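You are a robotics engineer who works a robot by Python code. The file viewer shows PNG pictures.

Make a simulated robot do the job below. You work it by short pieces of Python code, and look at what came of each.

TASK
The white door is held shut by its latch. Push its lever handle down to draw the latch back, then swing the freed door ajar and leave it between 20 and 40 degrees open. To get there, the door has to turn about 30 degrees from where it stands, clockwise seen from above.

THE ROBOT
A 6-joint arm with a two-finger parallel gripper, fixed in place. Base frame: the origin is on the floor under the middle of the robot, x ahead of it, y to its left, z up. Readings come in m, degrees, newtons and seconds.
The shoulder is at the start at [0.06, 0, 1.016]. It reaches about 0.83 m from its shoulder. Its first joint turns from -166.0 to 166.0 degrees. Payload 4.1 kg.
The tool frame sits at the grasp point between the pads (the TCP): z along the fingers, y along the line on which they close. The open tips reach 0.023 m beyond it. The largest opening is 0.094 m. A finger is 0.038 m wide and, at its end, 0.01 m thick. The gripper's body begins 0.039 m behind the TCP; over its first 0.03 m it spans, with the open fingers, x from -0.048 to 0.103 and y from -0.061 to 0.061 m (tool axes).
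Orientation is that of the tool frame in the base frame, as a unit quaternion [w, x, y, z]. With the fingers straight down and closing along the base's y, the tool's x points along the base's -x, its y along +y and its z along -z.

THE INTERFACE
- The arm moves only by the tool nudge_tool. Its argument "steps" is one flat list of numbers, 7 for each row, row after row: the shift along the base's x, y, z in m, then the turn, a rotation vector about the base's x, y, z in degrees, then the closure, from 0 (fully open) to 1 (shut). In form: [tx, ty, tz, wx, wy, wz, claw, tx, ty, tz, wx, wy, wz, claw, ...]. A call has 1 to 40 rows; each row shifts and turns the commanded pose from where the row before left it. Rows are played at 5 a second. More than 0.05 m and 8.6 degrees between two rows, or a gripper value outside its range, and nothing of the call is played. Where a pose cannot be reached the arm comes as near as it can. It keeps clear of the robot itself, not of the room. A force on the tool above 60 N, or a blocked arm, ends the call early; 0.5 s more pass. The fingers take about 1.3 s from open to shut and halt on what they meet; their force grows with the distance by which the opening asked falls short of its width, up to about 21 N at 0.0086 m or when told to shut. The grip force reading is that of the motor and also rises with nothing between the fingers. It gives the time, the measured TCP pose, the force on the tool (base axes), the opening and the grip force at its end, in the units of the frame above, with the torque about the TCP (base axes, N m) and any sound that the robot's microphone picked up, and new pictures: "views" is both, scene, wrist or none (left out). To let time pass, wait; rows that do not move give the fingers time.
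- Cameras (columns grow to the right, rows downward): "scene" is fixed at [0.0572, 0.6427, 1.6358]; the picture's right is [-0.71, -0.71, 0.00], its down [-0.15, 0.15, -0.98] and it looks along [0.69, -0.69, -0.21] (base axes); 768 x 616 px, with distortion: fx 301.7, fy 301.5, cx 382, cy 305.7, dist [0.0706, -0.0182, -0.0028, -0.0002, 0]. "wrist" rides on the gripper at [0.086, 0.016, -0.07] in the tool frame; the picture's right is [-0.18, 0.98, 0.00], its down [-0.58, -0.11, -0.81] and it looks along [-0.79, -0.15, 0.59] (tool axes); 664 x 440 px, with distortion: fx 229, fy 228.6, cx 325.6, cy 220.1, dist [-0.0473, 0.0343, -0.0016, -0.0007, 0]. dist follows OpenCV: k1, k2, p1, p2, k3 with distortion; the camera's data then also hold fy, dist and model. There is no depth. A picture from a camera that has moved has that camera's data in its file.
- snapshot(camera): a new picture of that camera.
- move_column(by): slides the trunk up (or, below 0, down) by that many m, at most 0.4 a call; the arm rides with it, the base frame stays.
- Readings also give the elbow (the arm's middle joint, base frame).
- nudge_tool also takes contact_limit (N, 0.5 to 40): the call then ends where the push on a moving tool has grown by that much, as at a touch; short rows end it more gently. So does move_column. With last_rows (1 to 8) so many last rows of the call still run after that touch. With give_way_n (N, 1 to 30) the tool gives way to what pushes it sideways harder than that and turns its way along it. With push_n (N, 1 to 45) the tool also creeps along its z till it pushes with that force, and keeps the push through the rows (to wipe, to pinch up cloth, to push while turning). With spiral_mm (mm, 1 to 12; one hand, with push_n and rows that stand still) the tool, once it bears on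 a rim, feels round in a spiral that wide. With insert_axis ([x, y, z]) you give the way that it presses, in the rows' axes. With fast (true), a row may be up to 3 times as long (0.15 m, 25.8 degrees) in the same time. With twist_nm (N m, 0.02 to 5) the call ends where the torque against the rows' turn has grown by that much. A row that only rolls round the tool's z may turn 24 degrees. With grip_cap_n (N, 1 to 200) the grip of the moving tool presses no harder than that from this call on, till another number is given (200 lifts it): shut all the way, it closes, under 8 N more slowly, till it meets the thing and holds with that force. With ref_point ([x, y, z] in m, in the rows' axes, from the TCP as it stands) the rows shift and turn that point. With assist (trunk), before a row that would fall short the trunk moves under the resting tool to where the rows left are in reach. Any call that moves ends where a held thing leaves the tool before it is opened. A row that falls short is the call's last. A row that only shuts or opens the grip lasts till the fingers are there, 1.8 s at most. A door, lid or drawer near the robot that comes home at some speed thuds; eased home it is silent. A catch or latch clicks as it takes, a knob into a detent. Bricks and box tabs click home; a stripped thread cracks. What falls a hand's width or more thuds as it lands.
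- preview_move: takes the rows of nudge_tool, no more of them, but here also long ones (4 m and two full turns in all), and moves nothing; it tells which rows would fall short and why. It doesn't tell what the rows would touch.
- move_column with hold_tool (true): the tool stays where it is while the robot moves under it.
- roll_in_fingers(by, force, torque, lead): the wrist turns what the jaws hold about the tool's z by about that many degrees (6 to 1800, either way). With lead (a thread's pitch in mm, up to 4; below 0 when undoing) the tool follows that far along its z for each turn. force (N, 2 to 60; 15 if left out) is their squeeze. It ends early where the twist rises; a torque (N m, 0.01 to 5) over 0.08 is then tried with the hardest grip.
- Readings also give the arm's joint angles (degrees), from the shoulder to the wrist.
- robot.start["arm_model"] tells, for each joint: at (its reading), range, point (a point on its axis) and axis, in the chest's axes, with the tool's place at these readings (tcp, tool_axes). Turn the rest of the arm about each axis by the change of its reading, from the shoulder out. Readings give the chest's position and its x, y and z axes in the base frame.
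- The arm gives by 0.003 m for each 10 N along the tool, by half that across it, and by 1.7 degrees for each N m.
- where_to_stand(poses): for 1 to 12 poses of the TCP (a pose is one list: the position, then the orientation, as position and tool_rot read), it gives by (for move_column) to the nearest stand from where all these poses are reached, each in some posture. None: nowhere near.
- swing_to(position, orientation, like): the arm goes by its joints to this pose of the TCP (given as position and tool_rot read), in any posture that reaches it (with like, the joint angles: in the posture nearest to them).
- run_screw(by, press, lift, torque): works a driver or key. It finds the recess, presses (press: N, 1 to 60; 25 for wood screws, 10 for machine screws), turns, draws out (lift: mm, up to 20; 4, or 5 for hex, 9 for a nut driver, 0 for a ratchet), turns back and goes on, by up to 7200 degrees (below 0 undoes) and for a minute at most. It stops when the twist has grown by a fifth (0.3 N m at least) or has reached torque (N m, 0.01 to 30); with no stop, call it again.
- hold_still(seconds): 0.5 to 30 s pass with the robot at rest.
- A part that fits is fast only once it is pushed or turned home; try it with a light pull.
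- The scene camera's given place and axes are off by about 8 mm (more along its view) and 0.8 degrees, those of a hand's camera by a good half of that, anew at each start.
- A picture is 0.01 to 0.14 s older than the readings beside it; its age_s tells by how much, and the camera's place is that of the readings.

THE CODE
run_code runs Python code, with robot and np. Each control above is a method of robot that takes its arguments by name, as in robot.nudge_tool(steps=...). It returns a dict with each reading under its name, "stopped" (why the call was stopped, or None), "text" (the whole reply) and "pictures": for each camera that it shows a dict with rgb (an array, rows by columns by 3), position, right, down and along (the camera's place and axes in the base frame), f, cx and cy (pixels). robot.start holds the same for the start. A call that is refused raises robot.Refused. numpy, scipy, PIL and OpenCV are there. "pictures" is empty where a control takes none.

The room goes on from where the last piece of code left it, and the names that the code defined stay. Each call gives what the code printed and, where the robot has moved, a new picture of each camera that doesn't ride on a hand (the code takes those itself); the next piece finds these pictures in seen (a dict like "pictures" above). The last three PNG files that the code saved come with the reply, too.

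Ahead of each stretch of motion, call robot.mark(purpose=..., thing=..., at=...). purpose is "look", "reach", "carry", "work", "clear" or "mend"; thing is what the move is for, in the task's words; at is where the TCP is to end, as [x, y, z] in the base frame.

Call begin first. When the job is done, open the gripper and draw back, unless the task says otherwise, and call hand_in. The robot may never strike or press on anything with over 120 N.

Request:
begin()

```text
The code runs in /workdir/runs/start0.
time_s: 0.0
position: [0.3823, 0.0266, 1.1816]
tool_rot: [0.0, 0.0, 1.0, 0.001]
contact_force: [0.2, 0.3, -0.2]
ft_torque: [0.0, 0.02, 0.01]
grip_width: 0.094
grasp_force: 0.1
joint angles: [-4.7, -9.2, 0.0, 100.4, 0.0, 88.8, 4.7]
elbow: [0.0437, -0.0006, 1.3315]
trunk travel left (down, up): [-0.446, 0.144]
chest position: [0.0002, 0.0006, 1.015]
chest axes: [[1.0, 0.0, 0.0], [0.0, 1.0, -0.0001], [0.0, 0.0001, 1.0]]
at 0 s; pictures: scene
```

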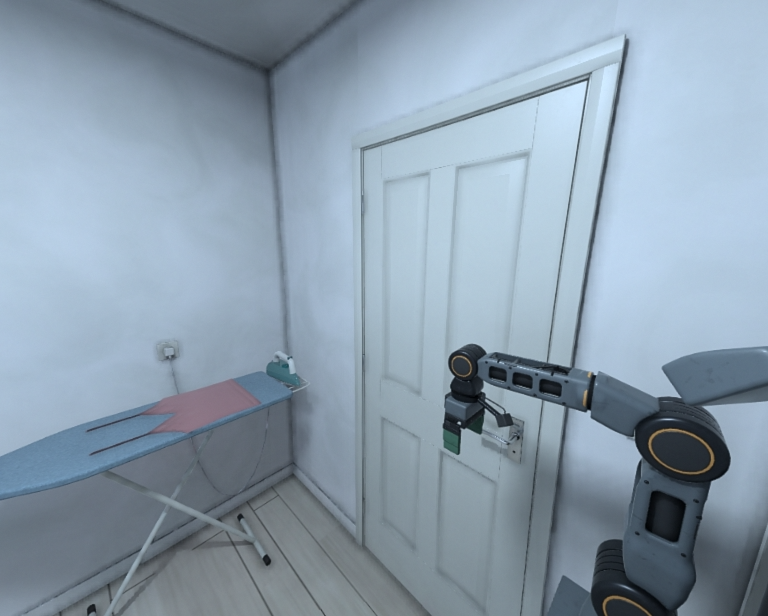

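```python
import numpy as np, cv2
from PIL import Image
print({k:v for k,v in robot.start.items() if k not in ('pictures',)})
s=robot.snapshot(camera='scene'); w=robot.snapshot(camera='wrist')
S0=s['pictures']['scene']; W0=w['pictures']['wrist']
for P in (S0,W0): print({k:v for k,v in P.items() if k!='rgb'})
Image.fromarray(S0['rgb']).resize((1536,1232),Image.LANCZOS).save('s0.png')
Image.fromarray(W0['rgb']).resize((1328,880),Image.LANCZOS).save('w0.png')
Image.fromarray(S0['rgb'][380:490,440:570]).resize((1170,990),Image.BICUBIC).save('s0c.png')
```

```text
{'stopped': None, 'text': 'time_s: 0.0\nposition: [0.3823, 0.0266, 1.1816]\ntool_rot: [0.0, 0.0, 1.0, 0.001]\ncontact_force: [0.2, 0.3, -0.2]\nft_torque: [0.0, 0.02, 0.01]\ngrip_width: 0.094\ngrasp_force: 0.1\njoint angles: [-4.7, -9.2, 0.0, 100.4, 0.0, 88.8, 4.7]\nelbow: [0.0437, -0.0006, 1.3315]\ntrunk travel left (down, up): [-0.446, 0.144]\nchest position: [0.0002, 0.0006, 1.015]\nchest axes: [[1.0, 0.0, 0.0], [0.0, 1.0, -0.0001], [0.0, 0.0001, 1.0]]', 'time_s': 0.0, 'position': [0.3823, 0.0266, 1.1816], 'tool_rot': [0.0, 0.0, 1.0, 0.001], 'contact_force': [0.2, 0.3, -0.2], 'ft_torque': [0.0, 0.02, 0.01], 'grip_width': 0.094, 'grasp_force': 0.1, 'joint angles': [-4.7, -9.2, 0.0, 100.4, 0.0, 88.8, 4.7], 'elbow': [0.0437, -0.0006, 1.3315], 'trunk travel left (down, up)': [-0.446, 0.144], 'chest position': [0.0002, 0.0006, 1.015], 'chest axes': [[1.0, 0.0, 0.0], [0.0, 1.0, -0.0001], [0.0, 0.0001, 1.0]], 'arm_model': {'at': [-4.68, -9.23, 0.0, 100.42, 0.0, 88.82, 4.68], 'range': [[-164.0, 164.0], [-84.0, 118.0], [0.0, 0.0], [2.0, 147.0], [-164.0, 164.0], [-115.0, 115.0], [-172.0, 172.0]], 'point': [[0.06, -0.0001, -0.1608], [0.06, -0.0001, 0.0001], [0.045, -0.0013, 0.0925], [0.0457, -0.0013, 0.314], [0.1539, 0.0076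, 0.348], [0.3821, 0.0263, 0.3432], [0.3821, 0.0263, 0.2732]], 'axis': [[0.0, 0.0001, -1.0], [-0.0816, 0.9967, 0.0001], [0.0, 0.0, 0.0], [-0.0816, 0.9967, 0.0001], [0.9964, 0.0816, -0.0208], [-0.0816, 0.9967, 0.0], [-0.0002, 0.0, -1.0]], 'slides': [False, False, False, False, False, False, False], 'tcp': [0.3821, 0.0263, 0.1662], 'tool_axes': [[-1.0, -0.0001, 0.0002], [-0.0001, 1.0, 0.0], [-0.0002, 0.0, -1.0]]}}
{'position': array([0.0572, 0.6427, 1.6358]), 'right': array([-0.7082, -0.706 ,  0.    ]), 'down': array([-0.1459,  0.1464, -0.9784]), 'along': array([ 0.6907, -0.6929, -0.2067]), 'f': 301.7, 'cx': 382.0, 'cy': 305.7, 'fy': 301.5, 'dist': array([ 0.0706, -0.0182, -0.0028, -0.0002,  0.    ]), 'model': 'radial', 'age_s': 0.065}
{'position': array([0.2961, 0.0426, 1.2528]), 'right': array([1.830e-01, 9.831e-01, 8.000e-04]), 'down': array([ 0.5825, -0.1091,  0.8055]), 'along': array([ 0.792 , -0.1471, -0.5926]), 'f': 229.0, 'cx': 325.6, 'cy': 220.1, 'fy': 228.6, 'dist': array([-0.0473,  0.0343, -0.0016, -0.0007,  0.    ]), 'model': 'radial', 'age_s': 0.028}
at 0 s; pictures: s0.png, w0.png, s0c.png
```

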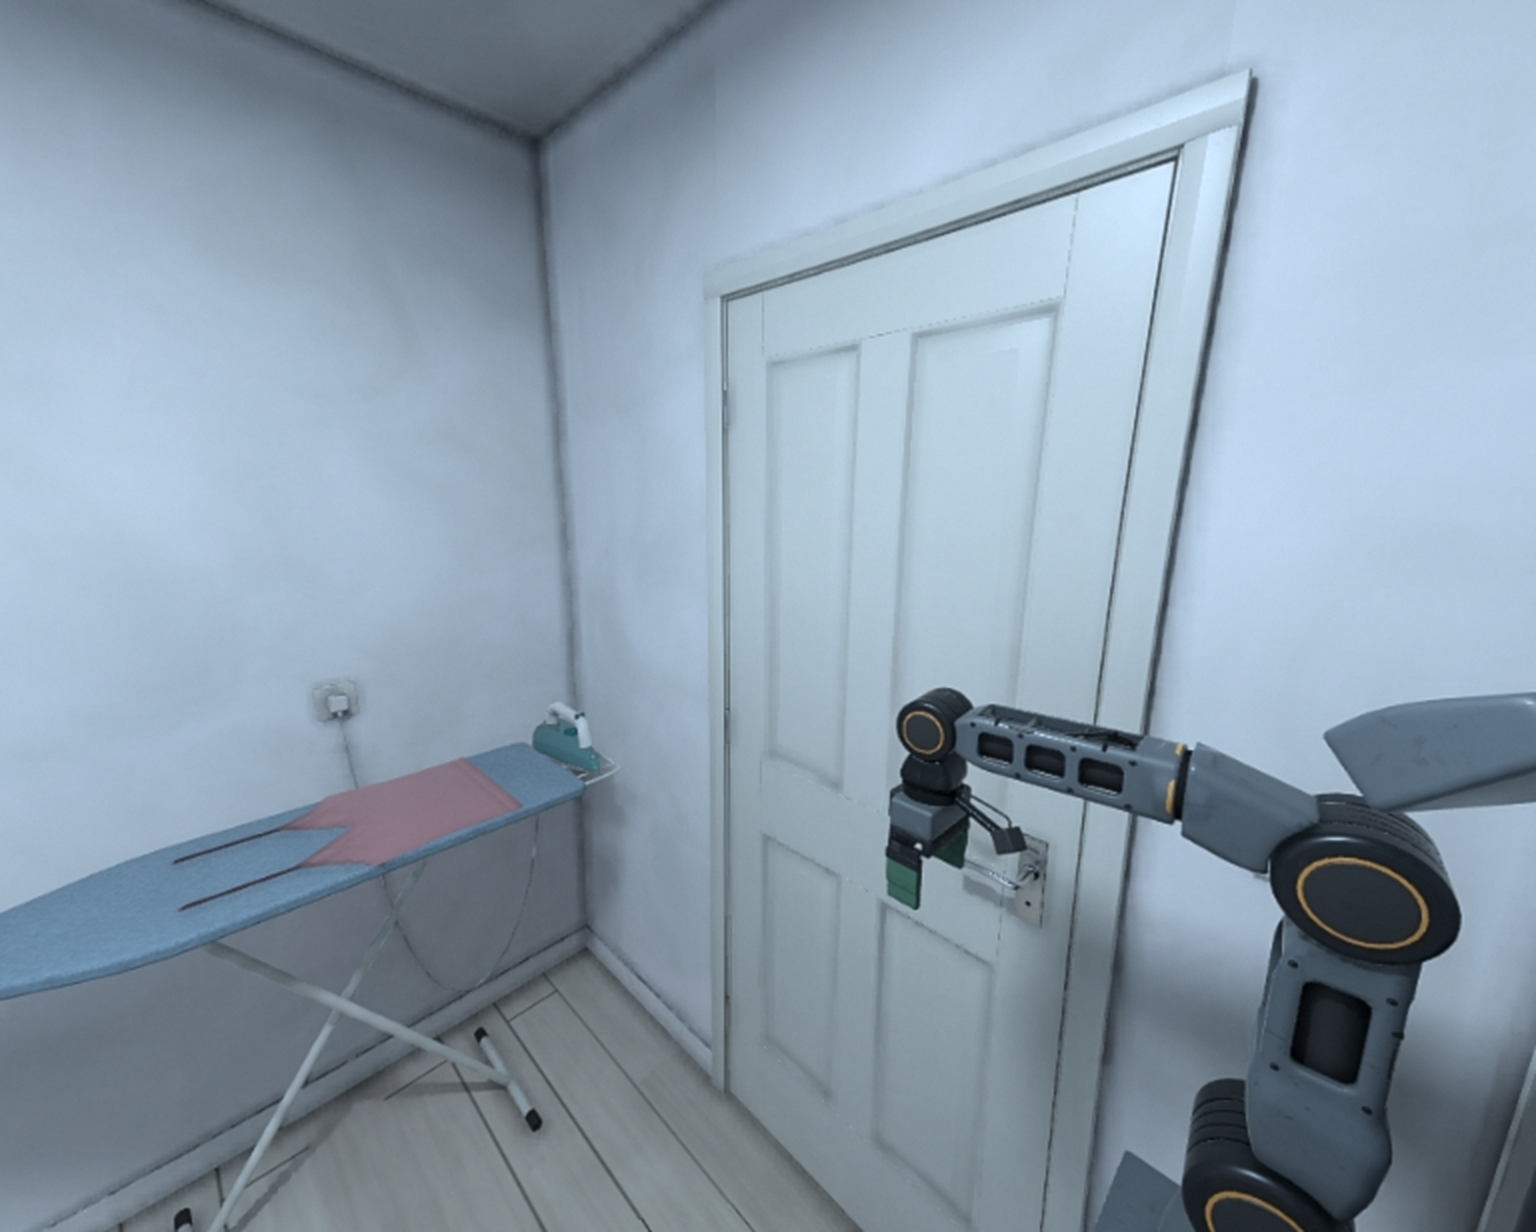

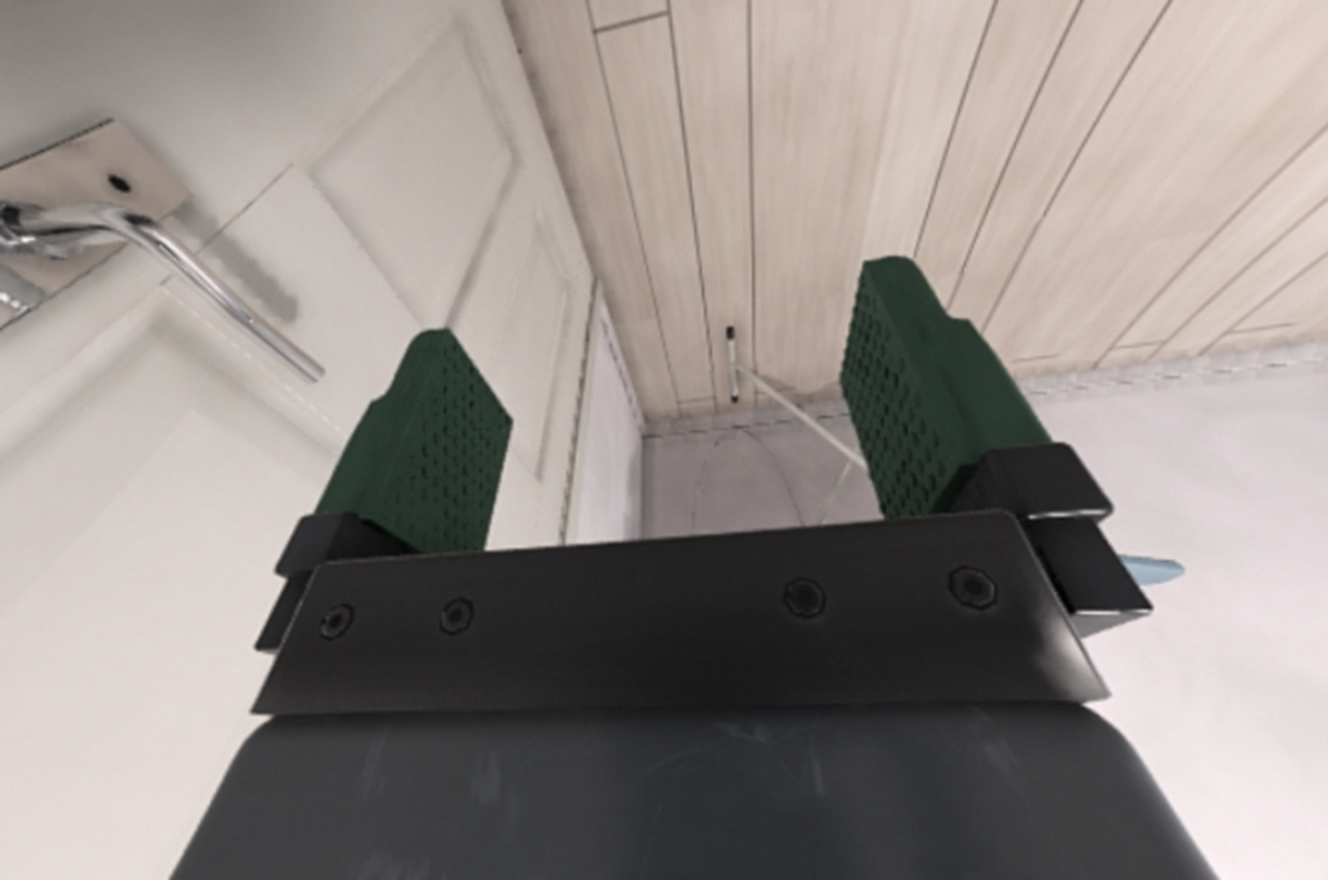

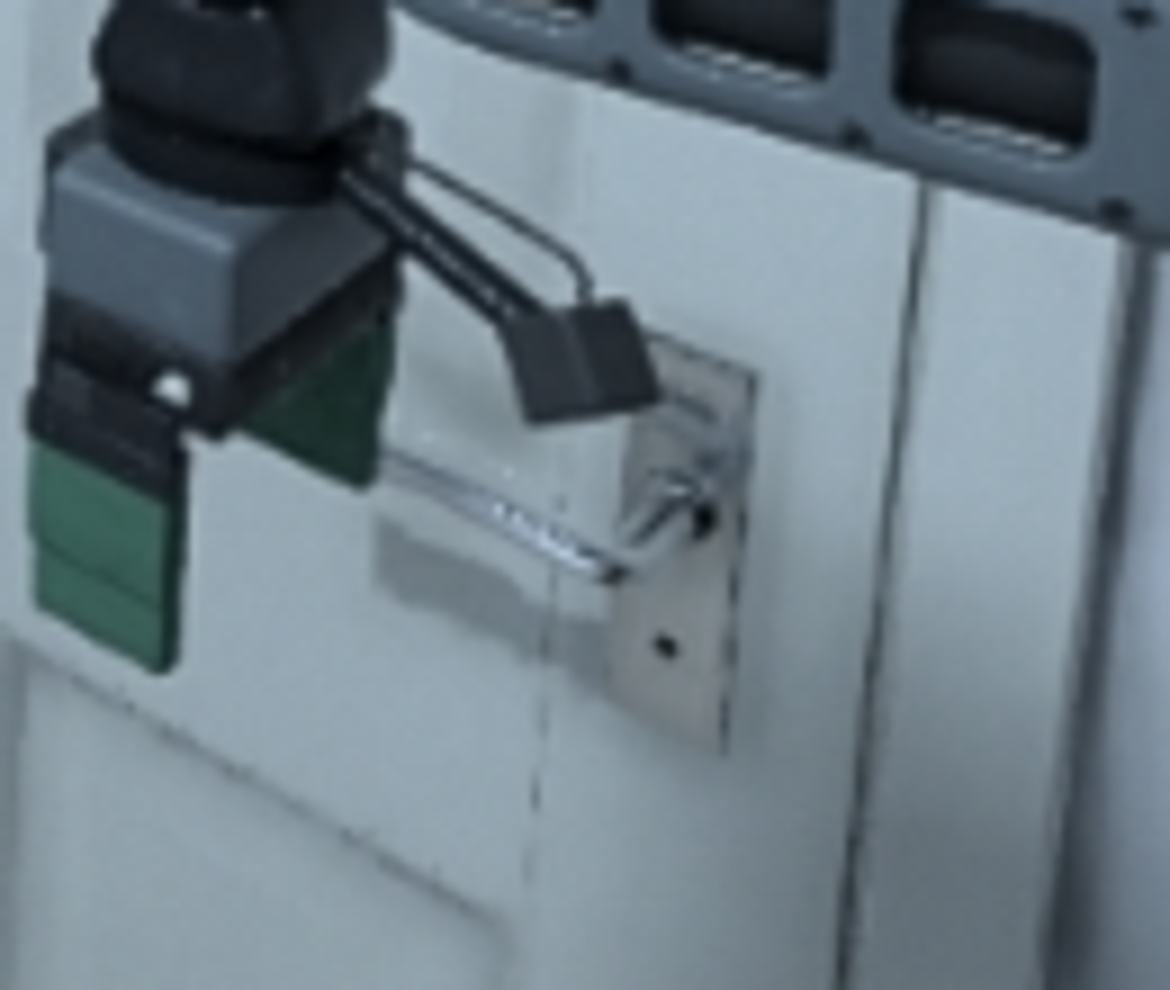

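```python
def ray(P,u,v):
    K=np.array([[P['f'],0,P['cx']],[0,P['fy'],P['cy']],[0,0,1.]])
    x,y=cv2.undistortPointsIter(np.array([[[u,v]]],float),K,np.array(P['dist']),None,None,(3,100,1e-9))[0,0]
    d=x*np.array(P['right'])+y*np.array(P['down'])+np.array(P['along'])
    return np.array(P['position']),d/np.linalg.norm(d)
def proj(P,X):
    X=np.atleast_2d(X)-P['position']
    c=np.stack([X@P['right'],X@P['down'],X@P['along']],1)
    K=np.array([[P['f'],0,P['cx']],[0,P['fy'],P['cy']],[0,0,1.]])
    return cv2.projectPoints(c,np.zeros(3),np.zeros(3),K,np.array(P['dist']))[0][:,0]
def tri(*rs):
    A=np.zeros((3,3));b=np.zeros(3)
    for o,d in rs:
        M=np.eye(3)-np.outer(d,d);A+=M;b+=M@o
    X=np.linalg.solve(A,b)
    return X,[round(float(np.linalg.norm(np.cross(X-o,d))),4) for o,d in rs]
def hit(r,n,c):
    o,d=r;n=np.array(n,float);return o+d*(c-o@n)/(d@n)
np.set_printoptions(precision=4,suppress=True)
sc=lambda x,y:ray(S0,440+(x+.5)/9-.5,380+(y+.5)/9-.5)
s2=lambda x,y:ray(S0,(x+.5)/2-.5,(y+.5)/2-.5)
w2=lambda x,y:ray(W0,(x+.5)/2-.5,(y+.5)/2-.5)
print('keyhole',tri(sc(666,646),w2(120,184)))
print('plate bottom near',tri(sc(724,757),w2(113,119)))
print('plate bottom far',tri(sc(610,700),w2(190,195)))
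print('elbow',tri(sc(605,572),w2(125,220)))
print('hinge bottom',tri(s2(727,1092),w2(597,278)), hit(s2(727,1092),[0,0,1],0),hit(w2(597,278),[0,0,1],0))
print('floor edge',hit(s2(858,1228),[0,0,1],0),hit(w2(503,2),[0,0,1],0),hit(w2(550,145),[0,0,1],0))
print('corner',tri(s2(587,948),w2(645,422)))
def crop(P,x0,y0,x1,y1,k,name):
    Image.fromarray(P['rgb'][y0:y1,x0:x1]).resize(((x1-x0)*k,(y1-y0)*k),Image.BICUBIC).save(name)
crop(W0,0,40,200,220,6,'w0c.png')
crop(S0,330,120,430,380,5,'a.png')
crop(S0,330,360,460,616,5,'b.png')
```

```text
keyhole (array([ 0.3664, -0.2638,  0.9844]), [0.0054, 0.0054])
plate bottom near (array([ 0.3488, -0.2757,  0.9436]), [0.0048, 0.0048])
plate bottom far (array([ 0.3922, -0.29  ,  0.9321]), [0.0055, 0.0055])
elbow (array([ 0.3613, -0.194 ,  1.0537]), [0.0079, 0.0079])
hinge bottom (array([ 1.1289, -0.29  , -0.0402]), [0.0064, 0.0064]) [ 1.1106 -0.2694  0.    ] [ 1.0956 -0.2789  0.    ]
floor edge [ 0.6791 -0.2761  0.    ] [ 0.4509 -0.289   0.    ] [ 0.71   -0.2891  0.    ]
corner (array([ 1.911 , -0.2894, -0.0593]), [0.006, 0.006])
at 0 s; pictures: w0c.png, a.png, b.png
```

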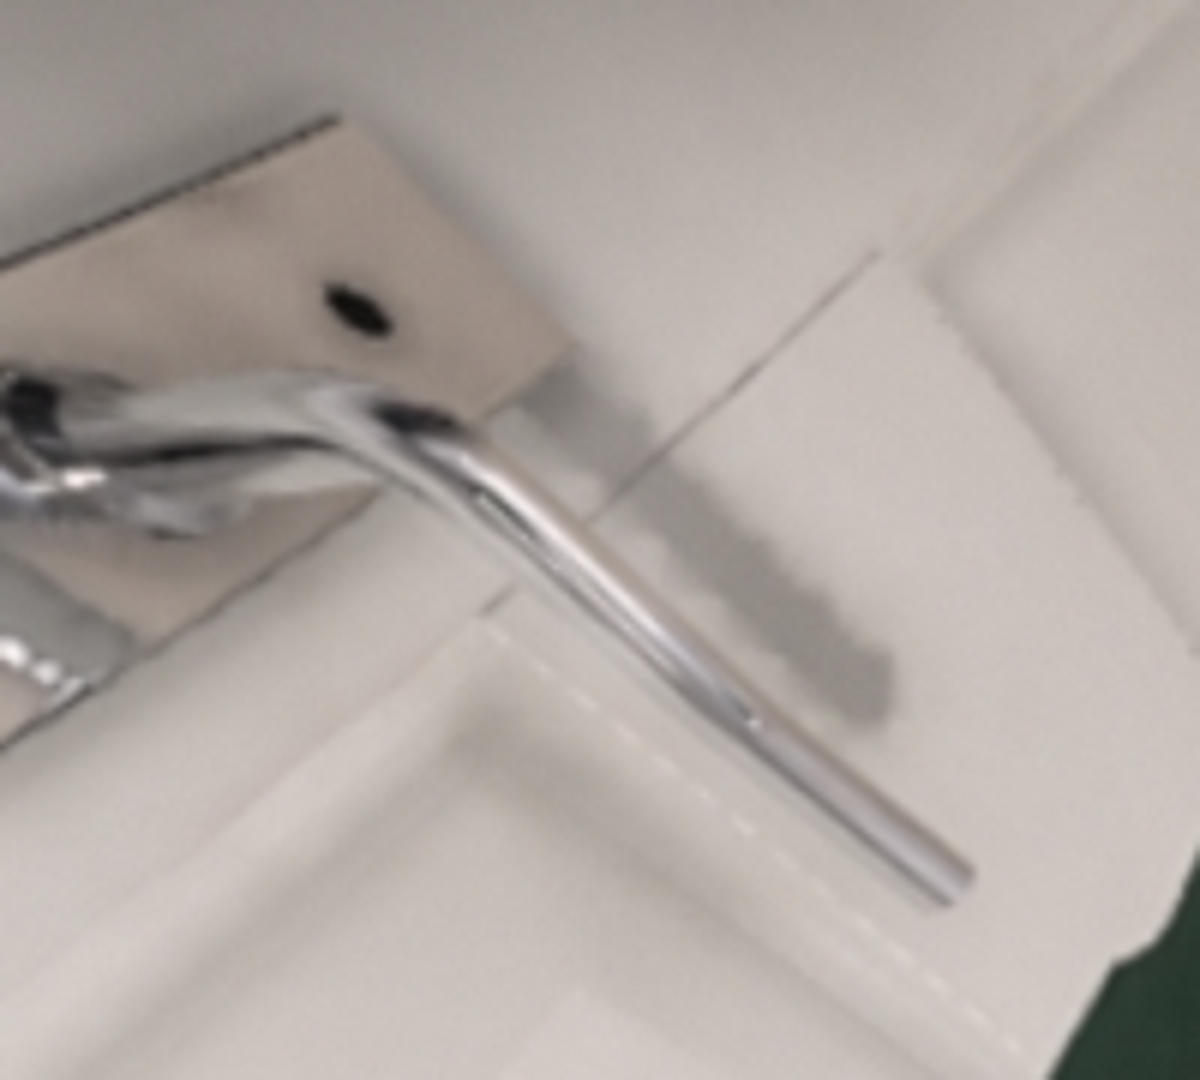

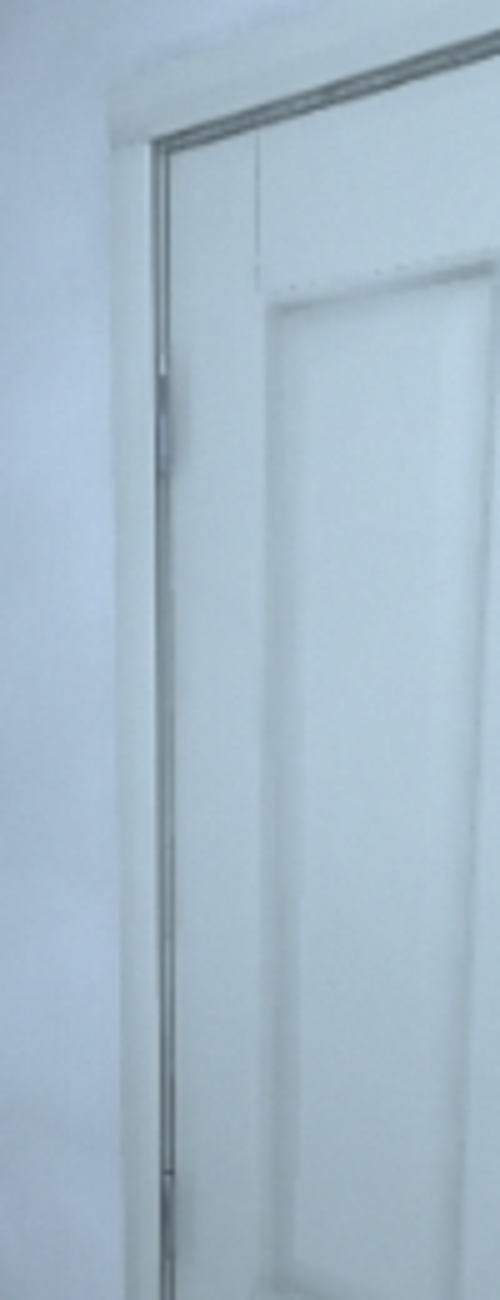

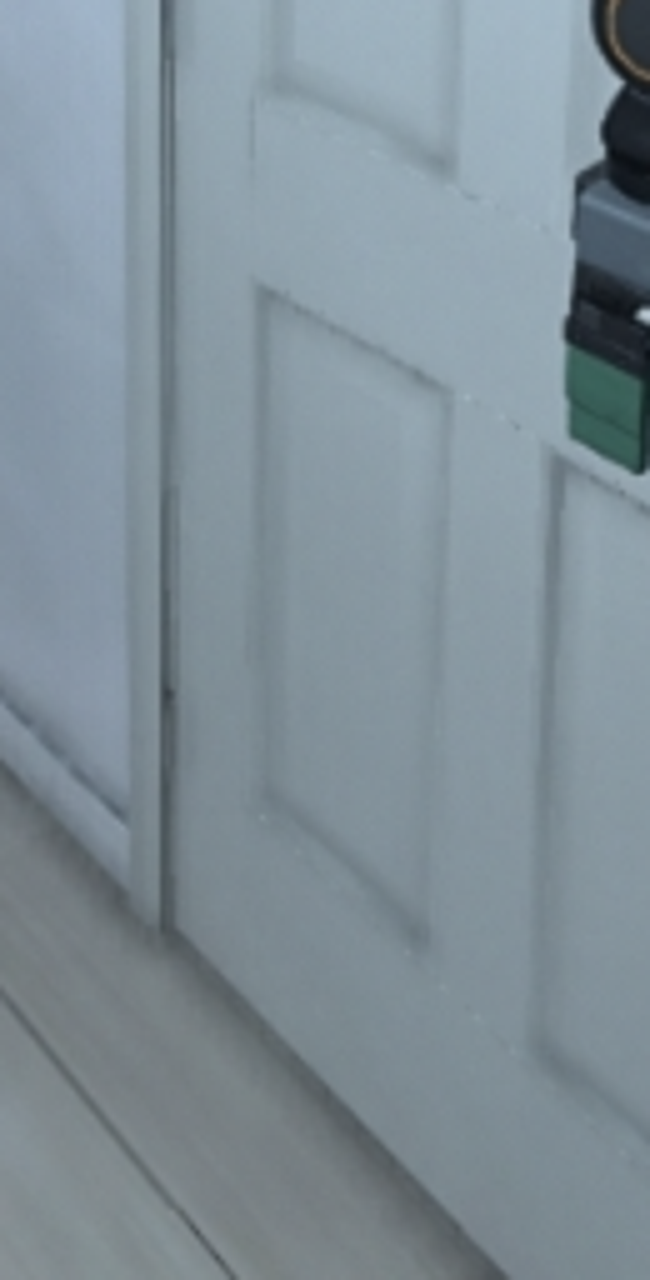

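```python
from scipy.spatial.transform import Rotation as Rot
from scipy.optimize import least_squares
wc=lambda x,y:ray(W0,(x+.5)/6-.5,40+(y+.5)/6-.5)
for Y in (-0.265,-0.275,-0.285):
    print(Y,'key',hit(wc(358,311),[0,1,0],Y),hit(sc(666,646),[0,1,0],Y),'hub',hit(wc(10,430),[0,1,0],Y),hit(sc(690,505),[0,1,0],Y))
    print('   edge',hit(sc(890,520),[0,1,0],Y),hit(s2(1174,160),[0,1,0],Y),hit(s2(1043,1220),[0,1,0],Y),'hinge',hit(s2(726,410),[0,1,0],Y),hit(s2(727,725),[0,1,0],Y),hit(s2(728,301),[0,1,0],Y))
for Y in (-0.2,-0.21,-0.22):
    print(Y,[hit(wc(*p),[0,1,0],Y) for p in [(480,480),(700,680),(960,890)]],[hit(sc(*p),[0,1,0],Y) for p in [(590,560),(390,462)]])
am=robot.start['arm_model']
idx=[0,1,3,4,5,6]
def fk(q,h=1.015):
    T=np.eye(4);pts=[]
    for j,i in enumerate(idx):
        p=np.array(am['point'][i]);a=np.array(am['axis'][i]);a=a/np.linalg.norm(a)
        pts.append((T@np.r_[p,1])[:3]+[0,0,h])
        R=Rot.from_rotvec(a*np.radians(q[j]-am['at'][i])).as_matrix()
        M=np.eye(4);M[:3,:3]=R;M[:3,3]=p-R@p;T=T@M
    return (T@np.r_[am['tcp'],1])[:3]+[0,0,h],T[:3,:3]@np.array(am['tool_axes']).T,np.array(pts)
def ik(p,R,q0,h=1.015):
    def f(q):
        a,b,_=fk(q,h);return np.r_[(a-p)*5,Rot.from_matrix(b@R.T).as_rotvec()]
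    r=least_squares(f,q0);return r.x,r.cost
Rx=lambda a:Rot.from_euler('x',a,degrees=True).as_matrix()
Ry=lambda a:Rot.from_euler('y',a,degrees=True).as_matrix()
Rz=lambda a:Rot.from_euler('z',a,degrees=True).as_matrix()
Rd=np.diag([-1.,1,-1])
H=np.array([1.10,-0.27,0]);PV=np.array([0.367,-0.21,1.04]);E=np.array([0.30,-0.277,0])
def pose(lev,door,yaw,r=0.08):
    p=PV+Ry(lev)@[r,0,0];R=Ry(lev)@Rz(yaw)@Rx(-90)@Rd
    return H+Rz(-door)@(p-H),Rz(-door)@R
for h in (1.015,1.155):
  for yaw in (0,15,25):
    q=np.array([0,10,120,-90,90,0.])
    print('h',h,'yaw',yaw)
    for lev,door in [(0,0),(40,0),(40,4),(0,6),(0,15),(0,24),(0,27),(0,30)]:
        p,R=pose(lev,door,yaw);q,c=ik(p,R,q,h);pts=fk(q,h)[2]
        e=H+Rz(-door)@(E-H);u=pts[4][:2]-[.06,0];u/=np.linalg.norm(u);d=e[:2]-[.06,0]
        print(lev,door,q.round(0),round(c,5),'edge lateral %.3f radial %.3f elbow radial %.3f'%(d[0]*u[1]-d[1]*u[0],d@u,(pts[2][:2]-[.06,0])@u))
```

```text
-0.265 key [ 0.3625 -0.265   0.9892] [ 0.371  -0.265   0.9782] hub [ 0.357  -0.265   1.0462] [ 0.367  -0.265   1.0355]
   edge [ 0.3053 -0.265   1.0617] [ 0.3021 -0.265   1.989 ] [ 0.3088 -0.265   0.4265] hinge [ 1.0782 -0.265   1.7888] [ 1.0899 -0.265   1.0664] [ 1.0668 -0.265   1.9954]
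-0.275 key [ 0.3647 -0.275   0.9807] [ 0.3745 -0.275   0.971 ] hub [ 0.359  -0.275   1.0395] [ 0.3704 -0.275   1.0289]
   edge [ 0.3081 -0.275   1.0554] [ 0.3048 -0.275   1.9929] [ 0.3115 -0.275   0.4132] hinge [ 1.0894 -0.275   1.7905] [ 1.1013 -0.275   1.0601] [ 1.0779 -0.275   1.9994]
-0.285 key [ 0.3669 -0.285   0.9721] [ 0.3779 -0.285   0.9637] hub [ 0.361  -0.285   1.0328] [ 0.3738 -0.285   1.0223]
   edge [ 0.3108 -0.285   1.049 ] [ 0.3075 -0.285   1.9968] [ 0.3143 -0.285   0.3999] hinge [ 1.1007 -0.285   1.7922] [ 1.1127 -0.285   1.0538] [ 1.089  -0.285   2.0033]
-0.2 [array([ 0.3679, -0.2   ,  1.0539]), array([ 0.4029, -0.2   ,  1.0557]), array([ 0.4593, -0.2   ,  1.0519])] [array([ 0.3744, -0.2   ,  1.0429]), array([ 0.4445, -0.2   ,  1.0443])]
-0.21 [array([ 0.3708, -0.21  ,  1.0457]), array([ 0.4073, -0.21  ,  1.0476]), array([ 0.4661, -0.21  ,  1.0436])] [array([ 0.3782, -0.21  ,  1.0359]), array([ 0.4491, -0.21  ,  1.0373])]
-0.22 [array([ 0.3738, -0.22  ,  1.0375]), array([ 0.4117, -0.22  ,  1.0395]), array([ 0.4728, -0.22  ,  1.0353])] [array([ 0.3819, -0.22  ,  1.0289]), array([ 0.4537, -0.22  ,  1.0303])]
h 1.015 yaw 0
0 0 [  5.  23. 120. -94.  87.  53.] 0.0 edge lateral 0.256 radial 0.263 elbow radial 0.157
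40 0 [  5.  29. 124. -95.  88.  23.] 0.0 edge lateral 0.254 radial 0.264 elbow radial 0.182
40 4 [ -2.  31. 120. -85.  93.  21.] 0.0 edge lateral 0.229 radial 0.234 elbow radial 0.191
0 6 [ -5.  27. 113. -82.  97.  51.] 0.0 edge lateral 0.213 radial 0.227 elbow radial 0.174
0 15 [-15.  37.  96. -68. 112.  47.] 0.0 edge lateral 0.137 radial 0.238 elbow radial 0.216
0 24 [-21.  53.  67. -63. 128.  39.] 0.0 edge lateral 0.066 radial 0.303 elbow radial 0.270
0 27 [-23.  60.  53. -65. 135.  33.] 0.0 edge lateral 0.045 radial 0.332 elbow radial 0.289
0 30 [-24.  74.  26. -76. 143.  17.] 0.0 edge lateral 0.025 radial 0.364 elbow radial 0.310
h 1.015 yaw 15
0 0 [   7.   18.  129. -108.   78.   59.] 0.0 edge lateral 0.248 radial 0.270 elbow radial 0.128
40 0 [   7.   20.  131. -102.   73.   22.] 0.0 edge lateral 0.247 radial 0.271 elbow radial 0.141
40 4 [ -2.  22. 128. -90.  79.  20.] 0.0 edge lateral 0.228 radial 0.235 elbow radial 0.150
0 6 [ -5.  21. 124. -93.  88.  55.] 0.0 edge lateral 0.214 radial 0.226 elbow radial 0.146
0 15 [-18.  31. 107. -77. 102.  49.] 0.0 edge lateral 0.146 radial 0.232 elbow radial 0.191
0 24 [-24.  46.  80. -69. 117.  41.] 0.0 edge lateral 0.082 radial 0.299 elbow radial 0.249
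0 27 [-26.  53.  67. -69. 122.  36.] 0.0 edge lateral 0.063 radial 0.330 elbow radial 0.270
0 30 [-27.  61.  51. -71. 128.  29.] 0.0 edge lateral 0.045 radial 0.363 elbow radial 0.291
h 1.015 yaw 25
0 0 [   9.   14.  135. -120.   73.   63.] 0.0 edge lateral 0.236 radial 0.280 elbow radial 0.110
40 0 [   9.   14.  135. -107.   62.   22.] 0.0 edge lateral 0.236 radial 0.281 elbow radial 0.113
40 4 [ -0.  16. 132. -95.  69.  20.] 0.0 edge lateral 0.222 radial 0.241 elbow radial 0.121
0 6 [  -4.   17.  130. -102.   82.   58.] 0.0 edge lateral 0.211 radial 0.229 elbow radial 0.126
0 15 [-18.  27. 114. -83.  95.  51.] 0.0 edge lateral 0.150 radial 0.230 elbow radial 0.173
0 24 [-26.  41.  88. -74. 109.  42.] 0.0 edge lateral 0.091 radial 0.297 elbow radial 0.234
0 27 [-28.  48.  76. -72. 114.  38.] 0.0 edge lateral 0.073 radial 0.327 elbow radial 0.255
0 30 [-29.  55.  62. -73. 120.  32.] 0.0 edge lateral 0.056 radial 0.361 elbow radial 0.277
h 1.155 yaw 0
0 0 [  5.  45. 116. -95.  88.  72.] 0.0 edge lateral 0.256 radial 0.263 elbow radial 0.248
40 0 [  5.  53. 116. -95.  89.  39.] 0.0 edge lateral 0.254 radial 0.264 elbow radial 0.272
40 4 [ -2.  54. 113. -84.  91.  37.] 0.0 edge lateral 0.229 radial 0.234 elbow radial 0.274
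0 6 [ -5.  48. 110. -80.  94.  68.] 0.0 edge lateral 0.213 radial 0.227 elbow radial 0.256
0 15 [-15.  55.  93. -64. 106.  61.] 0.0 edge lateral 0.137 radial 0.238 elbow radial 0.276
0 24 [-21.  68.  63. -56. 122.  52.] 0.0 edge lateral 0.066 radial 0.303 elbow radial 0.304
0 27 [-23.  76.  47. -57. 130.  45.] 0.0 edge lateral 0.045 radial 0.332 elbow radial 0.312
0 30 [-24.  93.  13. -69. 140.  26.] 0.00027 edge lateral 0.026 radial 0.364 elbow radial 0.309
h 1.155 yaw 15
0 0 [   7.   42.  126. -111.   86.   79.] 0.0 edge lateral 0.248 radial 0.270 elbow radial 0.237
40 0 [   7.   46.  125. -107.   78.   43.] 0.0 edge lateral 0.247 radial 0.271 elbow radial 0.250
40 4 [ -2.  47. 122. -94.  79.  40.] 0.0 edge lateral 0.228 radial 0.235 elbow radial 0.252
0 6 [ -5.  44. 120. -94.  89.  74.] 0.0 edge lateral 0.214 radial 0.226 elbow radial 0.243
0 15 [-18.  50. 103. -74.  98.  65.] 0.0 edge lateral 0.146 radial 0.232 elbow radial 0.264
0 24 [-24.  62.  76. -64. 111.  53.] 0.0 edge lateral 0.082 radial 0.299 elbow radial 0.293
0 27 [-26.  69.  63. -63. 117.  48.] 0.0 edge lateral 0.063 radial 0.330 elbow radial 0.304
0 30 [-27.  77.  45. -65. 124.  40.] 0.0 edge lateral 0.045 radial 0.363 elbow radial 0.312
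h 1.155 yaw 25
0 0 [   9.   41.  131. -124.   85.   83.] 0.0 edge lateral 0.236 radial 0.280 elbow radial 0.231
40 0 [   9.   41.  131. -117.   71.   46.] 0.0 edge lateral 0.236 radial 0.281 elbow radial 0.233
40 4 [  -0.   42.  128. -103.   72.   43.] 0.0 edge lateral 0.222 radial 0.241 elbow radial 0.236
0 6 [  -4.   42.  126. -104.   87.   79.] 0.0 edge lateral 0.211 radial 0.229 elbow radial 0.236
0 15 [-18.  48. 110. -82.  93.  68.] 0.0 edge lateral 0.150 radial 0.230 elbow radial 0.255
0 24 [-26.  59.  84. -70. 105.  56.] 0.0 edge lateral 0.091 radial 0.297 elbow radial 0.285
0 27 [-28.  64.  72. -68. 110.  50.] 0.0 edge lateral 0.073 radial 0.327 elbow radial 0.296
0 30 [-29.  71.  58. -67. 116.  44.] 0.0 edge lateral 0.056 radial 0.361 elbow radial 0.307
at 0 s; pictures: none, as the robot has not moved
```

```python
ax=np.array([-0.0816,0.9967,0])
for nm,c,px in [('elbow',np.array([0.0437,-0.0006,1.3315]),(1364,902)),('wrist',np.array([0.3821,0.0263,1.3582]),(922,733))]:
    X,e=tri((c,ax),s2(*px));print(nm,(X-c)@ax,e)
def q2R(q): return Rot.from_quat([q[1],q[2],q[3],q[0]]).as_matrix()
def rows_from(p0,R0,poses):
    out=[]
    for p,R,c in poses:
        out+=list(p-p0)+list(np.degrees(Rot.from_matrix(R@R0.T).as_rotvec()))+[c];p0,R0=p,R
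    return [float(x) for x in out]
def interp(p0,R0,c0,p1,R1,c1,n):
    rv=Rot.from_matrix(R1@R0.T).as_rotvec();o=[]
    for i in range(1,n+1):
        t=i/n;t=t*t*(3-2*t);o.append((p0+(p1-p0)*t,Rot.from_rotvec(rv*t).as_matrix()@R0,c0+(c1-c0)*t))
    return o
PV=np.array([0.363,-0.21,1.043])
p0=np.array(robot.start['position']);R0=q2R(robot.start['tool_rot'])
pg,Rg=pose(0,0,25,0.078);pp=pg-0.08*Rg[:,2]
path=interp(p0,R0,0,pp,Rg,0.35,18)
full=path+[(pg,Rg,.35)]+[(*pose(l,d,25,0.078),1) for l,d in [(15,0),(30,0),(45,0),(45,4),(20,7),(0,10),(0,15),(0,20),(0,24),(0,26),(0,27),(0,28)]]
print(robot.preview_move(steps=rows_from(p0,R0,full))['text'])
q=np.array([am['at'][i] for i in idx])
for p,R,c in path:
    q,_=ik(p,R,q);print(q.round(0),p)
```

```text
elbow 0.04662548016428371 [0.0018, 0.0018]
wrist 0.039697797857423535 [0.0026, 0.0026]
would fall short: row 31 (row 31: joint 5 at its end (1 is at the shoulder); short by 0.005 m and 1.0 degrees; the last pose is in reach with the trunk moved by 0.05 m; with assist the robot looks for a place from which the rows are in reach)
[ -5.  -9. 101.  -1.  89.   5.] [0.3825 0.0251 1.1804]
[ -5.  -9. 101.  -3.  88.   5.] [0.3832 0.021  1.1768]
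[ -6. -10. 103.  -7.  86.   5.] [0.3841 0.0144 1.1713]
[ -7. -10. 105. -11.  84.   6.] [0.3854 0.0059 1.1641]
[ -8. -11. 107. -17.  82.   7.] [ 0.387  -0.0044  1.1555]
[-10. -11. 110. -24.  79.   9.] [ 0.3888 -0.0159  1.1457]
[-11. -11. 114. -31.  76.  11.] [ 0.3907 -0.0285  1.135 ]
[-12. -11. 118. -39.  73.  15.] [ 0.3927 -0.0418  1.1238]
[-12. -11. 123. -48.  71.  20.] [ 0.3947 -0.0554  1.1123]
[-12. -10. 127. -58.  69.  25.] [ 0.3968 -0.0691  1.1008]
[-12.  -8. 131. -67.  69.  32.] [ 0.3988 -0.0823  1.0896]
[-11.  -6. 135. -77.  69.  38.] [ 0.4007 -0.095   1.0789]
[-10.  -3. 138. -85.  70.  45.] [ 0.4025 -0.1065  1.0691]
[ -9.  -0. 140. -93.  73.  51.] [ 0.404  -0.1168  1.0605]
[ -7.   3. 142. -99.  75.  56.] [ 0.4053 -0.1253  1.0533]
[  -6.    5.  142. -104.   78.   59.] [ 0.4063 -0.1319  1.0478]
[  -5.    7.  143. -107.   80.   62.] [ 0.407  -0.136   1.0442]
[  -5.    8.  143. -108.   80.   62.] [ 0.4072 -0.1375  1.043 ]
at 0 s; pictures: scene
```

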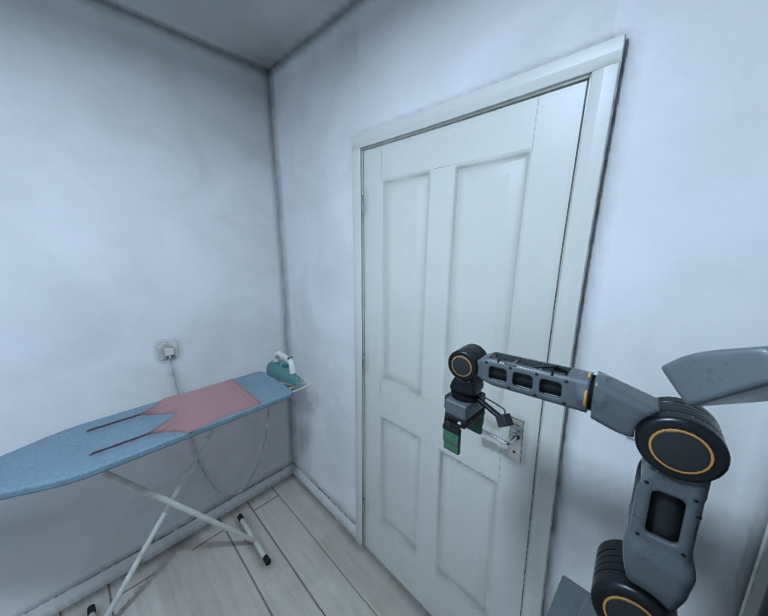

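```python
robot.mark(purpose='reach',thing='lever handle',at=[float(x) for x in pg])
r=robot.nudge_tool(steps=rows_from(p0,R0,path))
print(r['text'])
cp,cR=pp,Rg
W1=robot.snapshot(camera='wrist')['pictures']['wrist'];S1=robot.snapshot(camera='scene')['pictures']['scene']
print({k:v for k,v in W1.items() if k!='rgb'})
crop(W1,0,0,664,440,2,'w1.png');crop(S1,440,380,570,490,9,'s1c.png')
```

```text
time_s: 4.2
position: [0.4068, -0.1374, 1.0427]
tool_rot: [-0.155, 0.154, -0.689, 0.691]
contact_force: [0.6, 0.4, -0.1]
ft_torque: [-0.05, 0.0, 0.01]
grip_width: 0.0608
grasp_force: 0.0
joint angles: [-4.7, 7.7, 0.0, 143.3, -108.2, 80.4, 62.6]
elbow: [0.1389, 0.0087, 1.3224]
joints allow a turn about the tool's z of: [110.0, -230.0]
trunk travel left (down, up): [-0.446, 0.144]
chest position: [0.0002, 0.0005, 1.015]
chest axes: [[1.0, 0.0, 0.0], [0.0, 1.0, 0.0], [0.0, 0.0, 1.0]]
{'position': array([ 0.2985, -0.1117,  1.0269]), 'right': array([ 0.1676,  0.0758, -0.983 ]), 'down': array([0.1837, 0.9772, 0.1067]), 'along': array([ 0.9686, -0.1985,  0.1498]), 'f': 229.0, 'cx': 325.6, 'cy': 220.1, 'fy': 228.6, 'dist': array([-0.0473,  0.0343, -0.0016, -0.0007,  0.    ]), 'model': 'radial', 'age_s': 0.028}
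at 4 s; pictures: scene, w1.png, s1c.png
```

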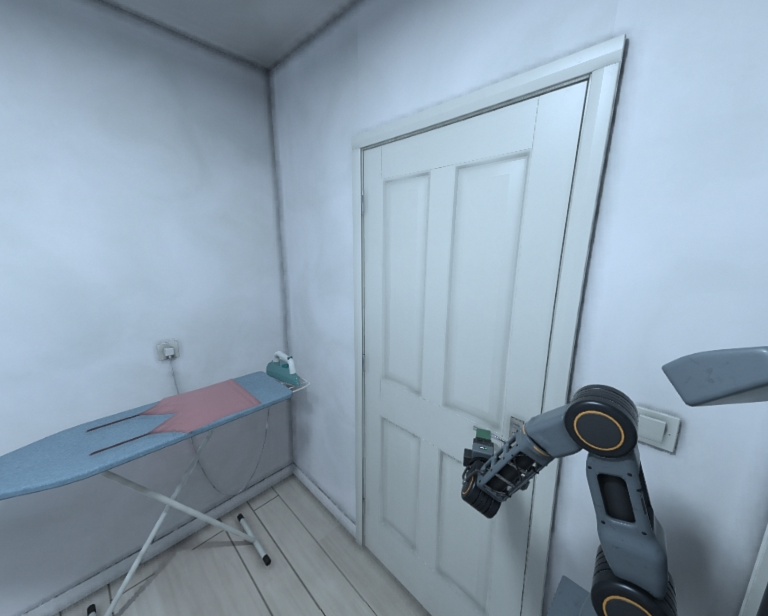

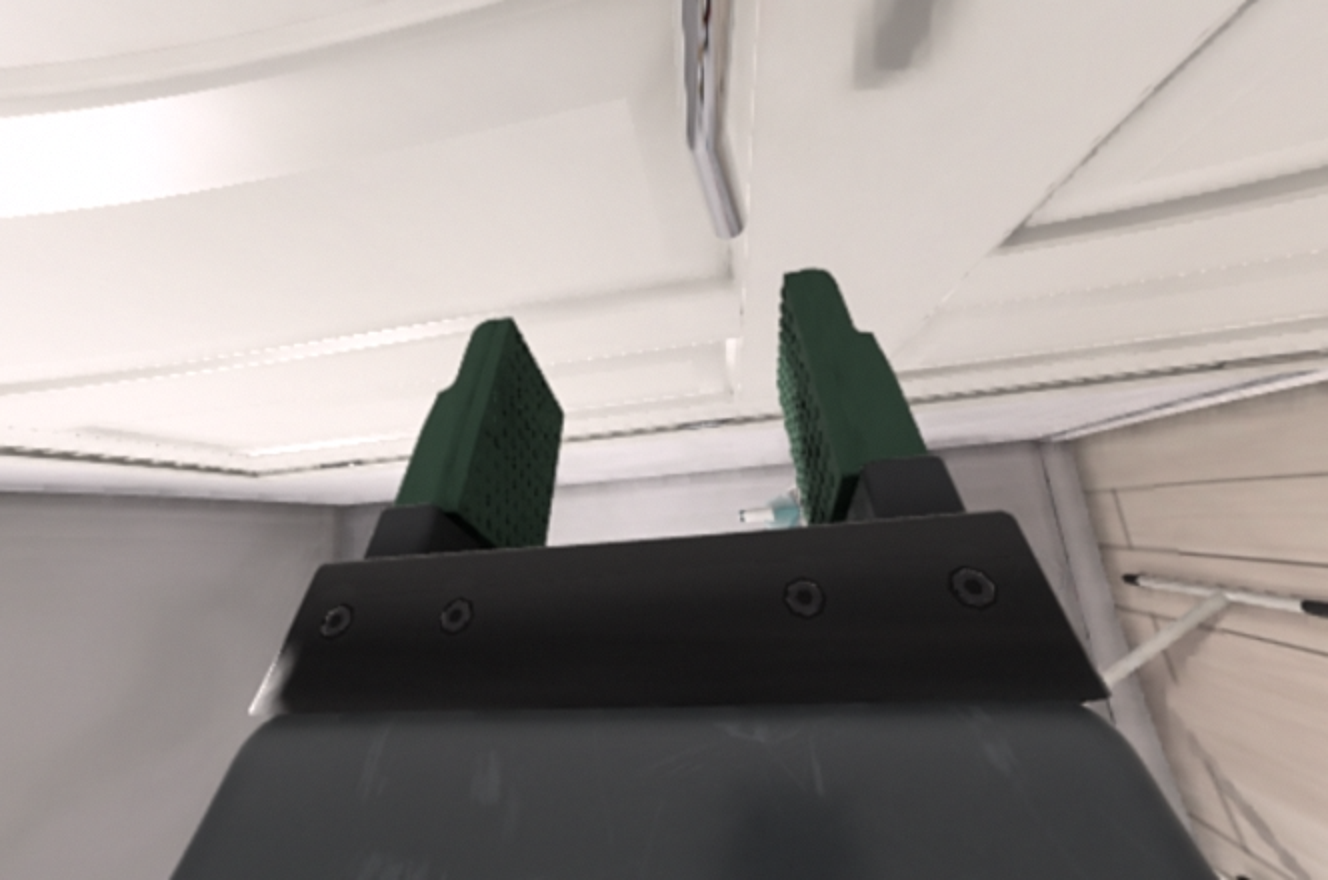

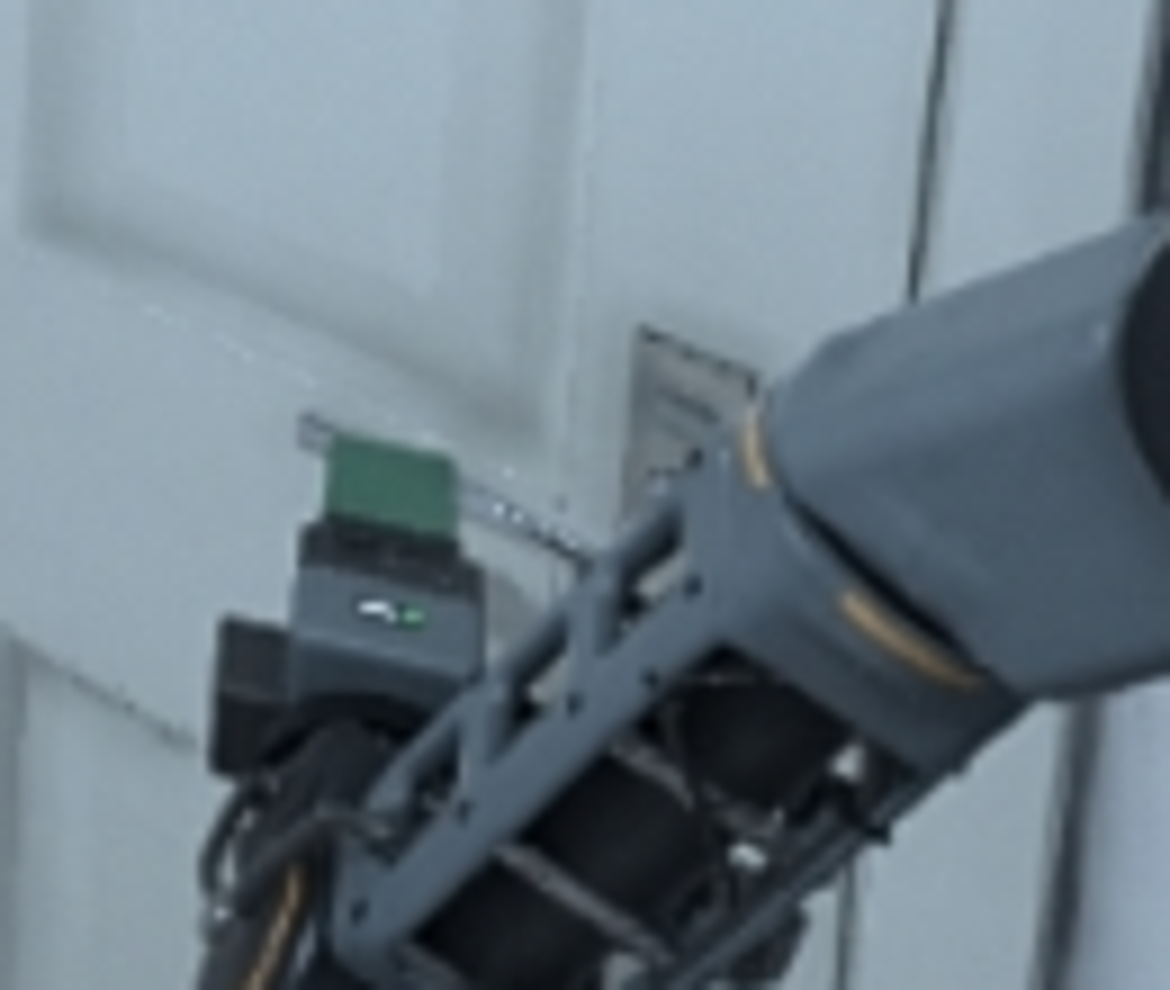

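```python
w12=lambda x,y:ray(W1,(x+.5)/2-.5,(y+.5)/2-.5)
print('tip',tri(w12(729,230),wc(960,890)),tri(w12(729,230),sc(305,428)),tri(wc(960,890),sc(305,428)))
print('kink',tri(w12(706,143),wc(745,722)))
print('panel corner',tri(w12(1003,246),w2(440,343)))
for Y in (-0.2,-0.21,-0.22): print([hit(w12(*p),[0,1,0],Y) for p in [(707,2),(706,70),(706,143),(729,230)]])
pm=np.array(r['position']);Rm=q2R(r['tool_rot'])
im=cv2.resize(W1['rgb'],None,fx=4,fy=4,interpolation=cv2.INTER_CUBIC)
for sy in (-1,1):
    pts=[pm+Rm@[x,sy*0.0304,z] for x,z in [(.019,-.02),(.019,.023),(-.019,.023),(-.019,-.02)]]
    uv=(proj(W1,pts)+.5)*4-.5;cv2.polylines(im,[uv.round().astype(np.int32)],False,(255,0,0),1)
Image.fromarray(im[0:1200,700:2000]).save('a.png')
print('hinge mid',tri(w12(706,425),s2(727,725)),'top',tri(w12(340,465),s2(726,410)),'corner',tri(w12(255,473),s2(727,300)))
```

```text
tip (array([ 0.4911, -0.2469,  1.0128]), [0.0002, 0.0002]) (array([ 0.4991, -0.2496,  1.0103]), [0.003, 0.003]) (array([ 0.5233, -0.2946,  0.9745]), [0.0009, 0.0009])
kink (array([ 0.4324, -0.2416,  1.0214]), [0.0011, 0.0011])
panel corner (array([ 0.6327, -0.2949,  0.8094]), [0.0007, 0.0007])
[array([ 0.3616, -0.2   ,  1.0211]), array([ 0.3731, -0.2   ,  1.0219]), array([ 0.3905, -0.2   ,  1.0228]), array([ 0.4244, -0.2   ,  1.0176])]
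[array([ 0.3687, -0.21  ,  1.0205]), array([ 0.3816, -0.21  ,  1.0213]), array([ 0.4009, -0.21  ,  1.0223]), array([ 0.4387, -0.21  ,  1.0166])]
[array([ 0.3759, -0.22  ,  1.0198]), array([ 0.39  , -0.22  ,  1.0207]), array([ 0.4113, -0.22  ,  1.0219]), array([ 0.453 , -0.22  ,  1.0155])]
hinge mid (array([ 1.1238, -0.2971,  1.0495]), [0.0029, 0.0029]) top (array([ 1.1001, -0.2909,  1.7953]), [0.0055, 0.0055]) corner (array([ 1.1043, -0.2977,  2.0111]), [0.0015, 0.0015])
at 4 s; pictures: a.png
```

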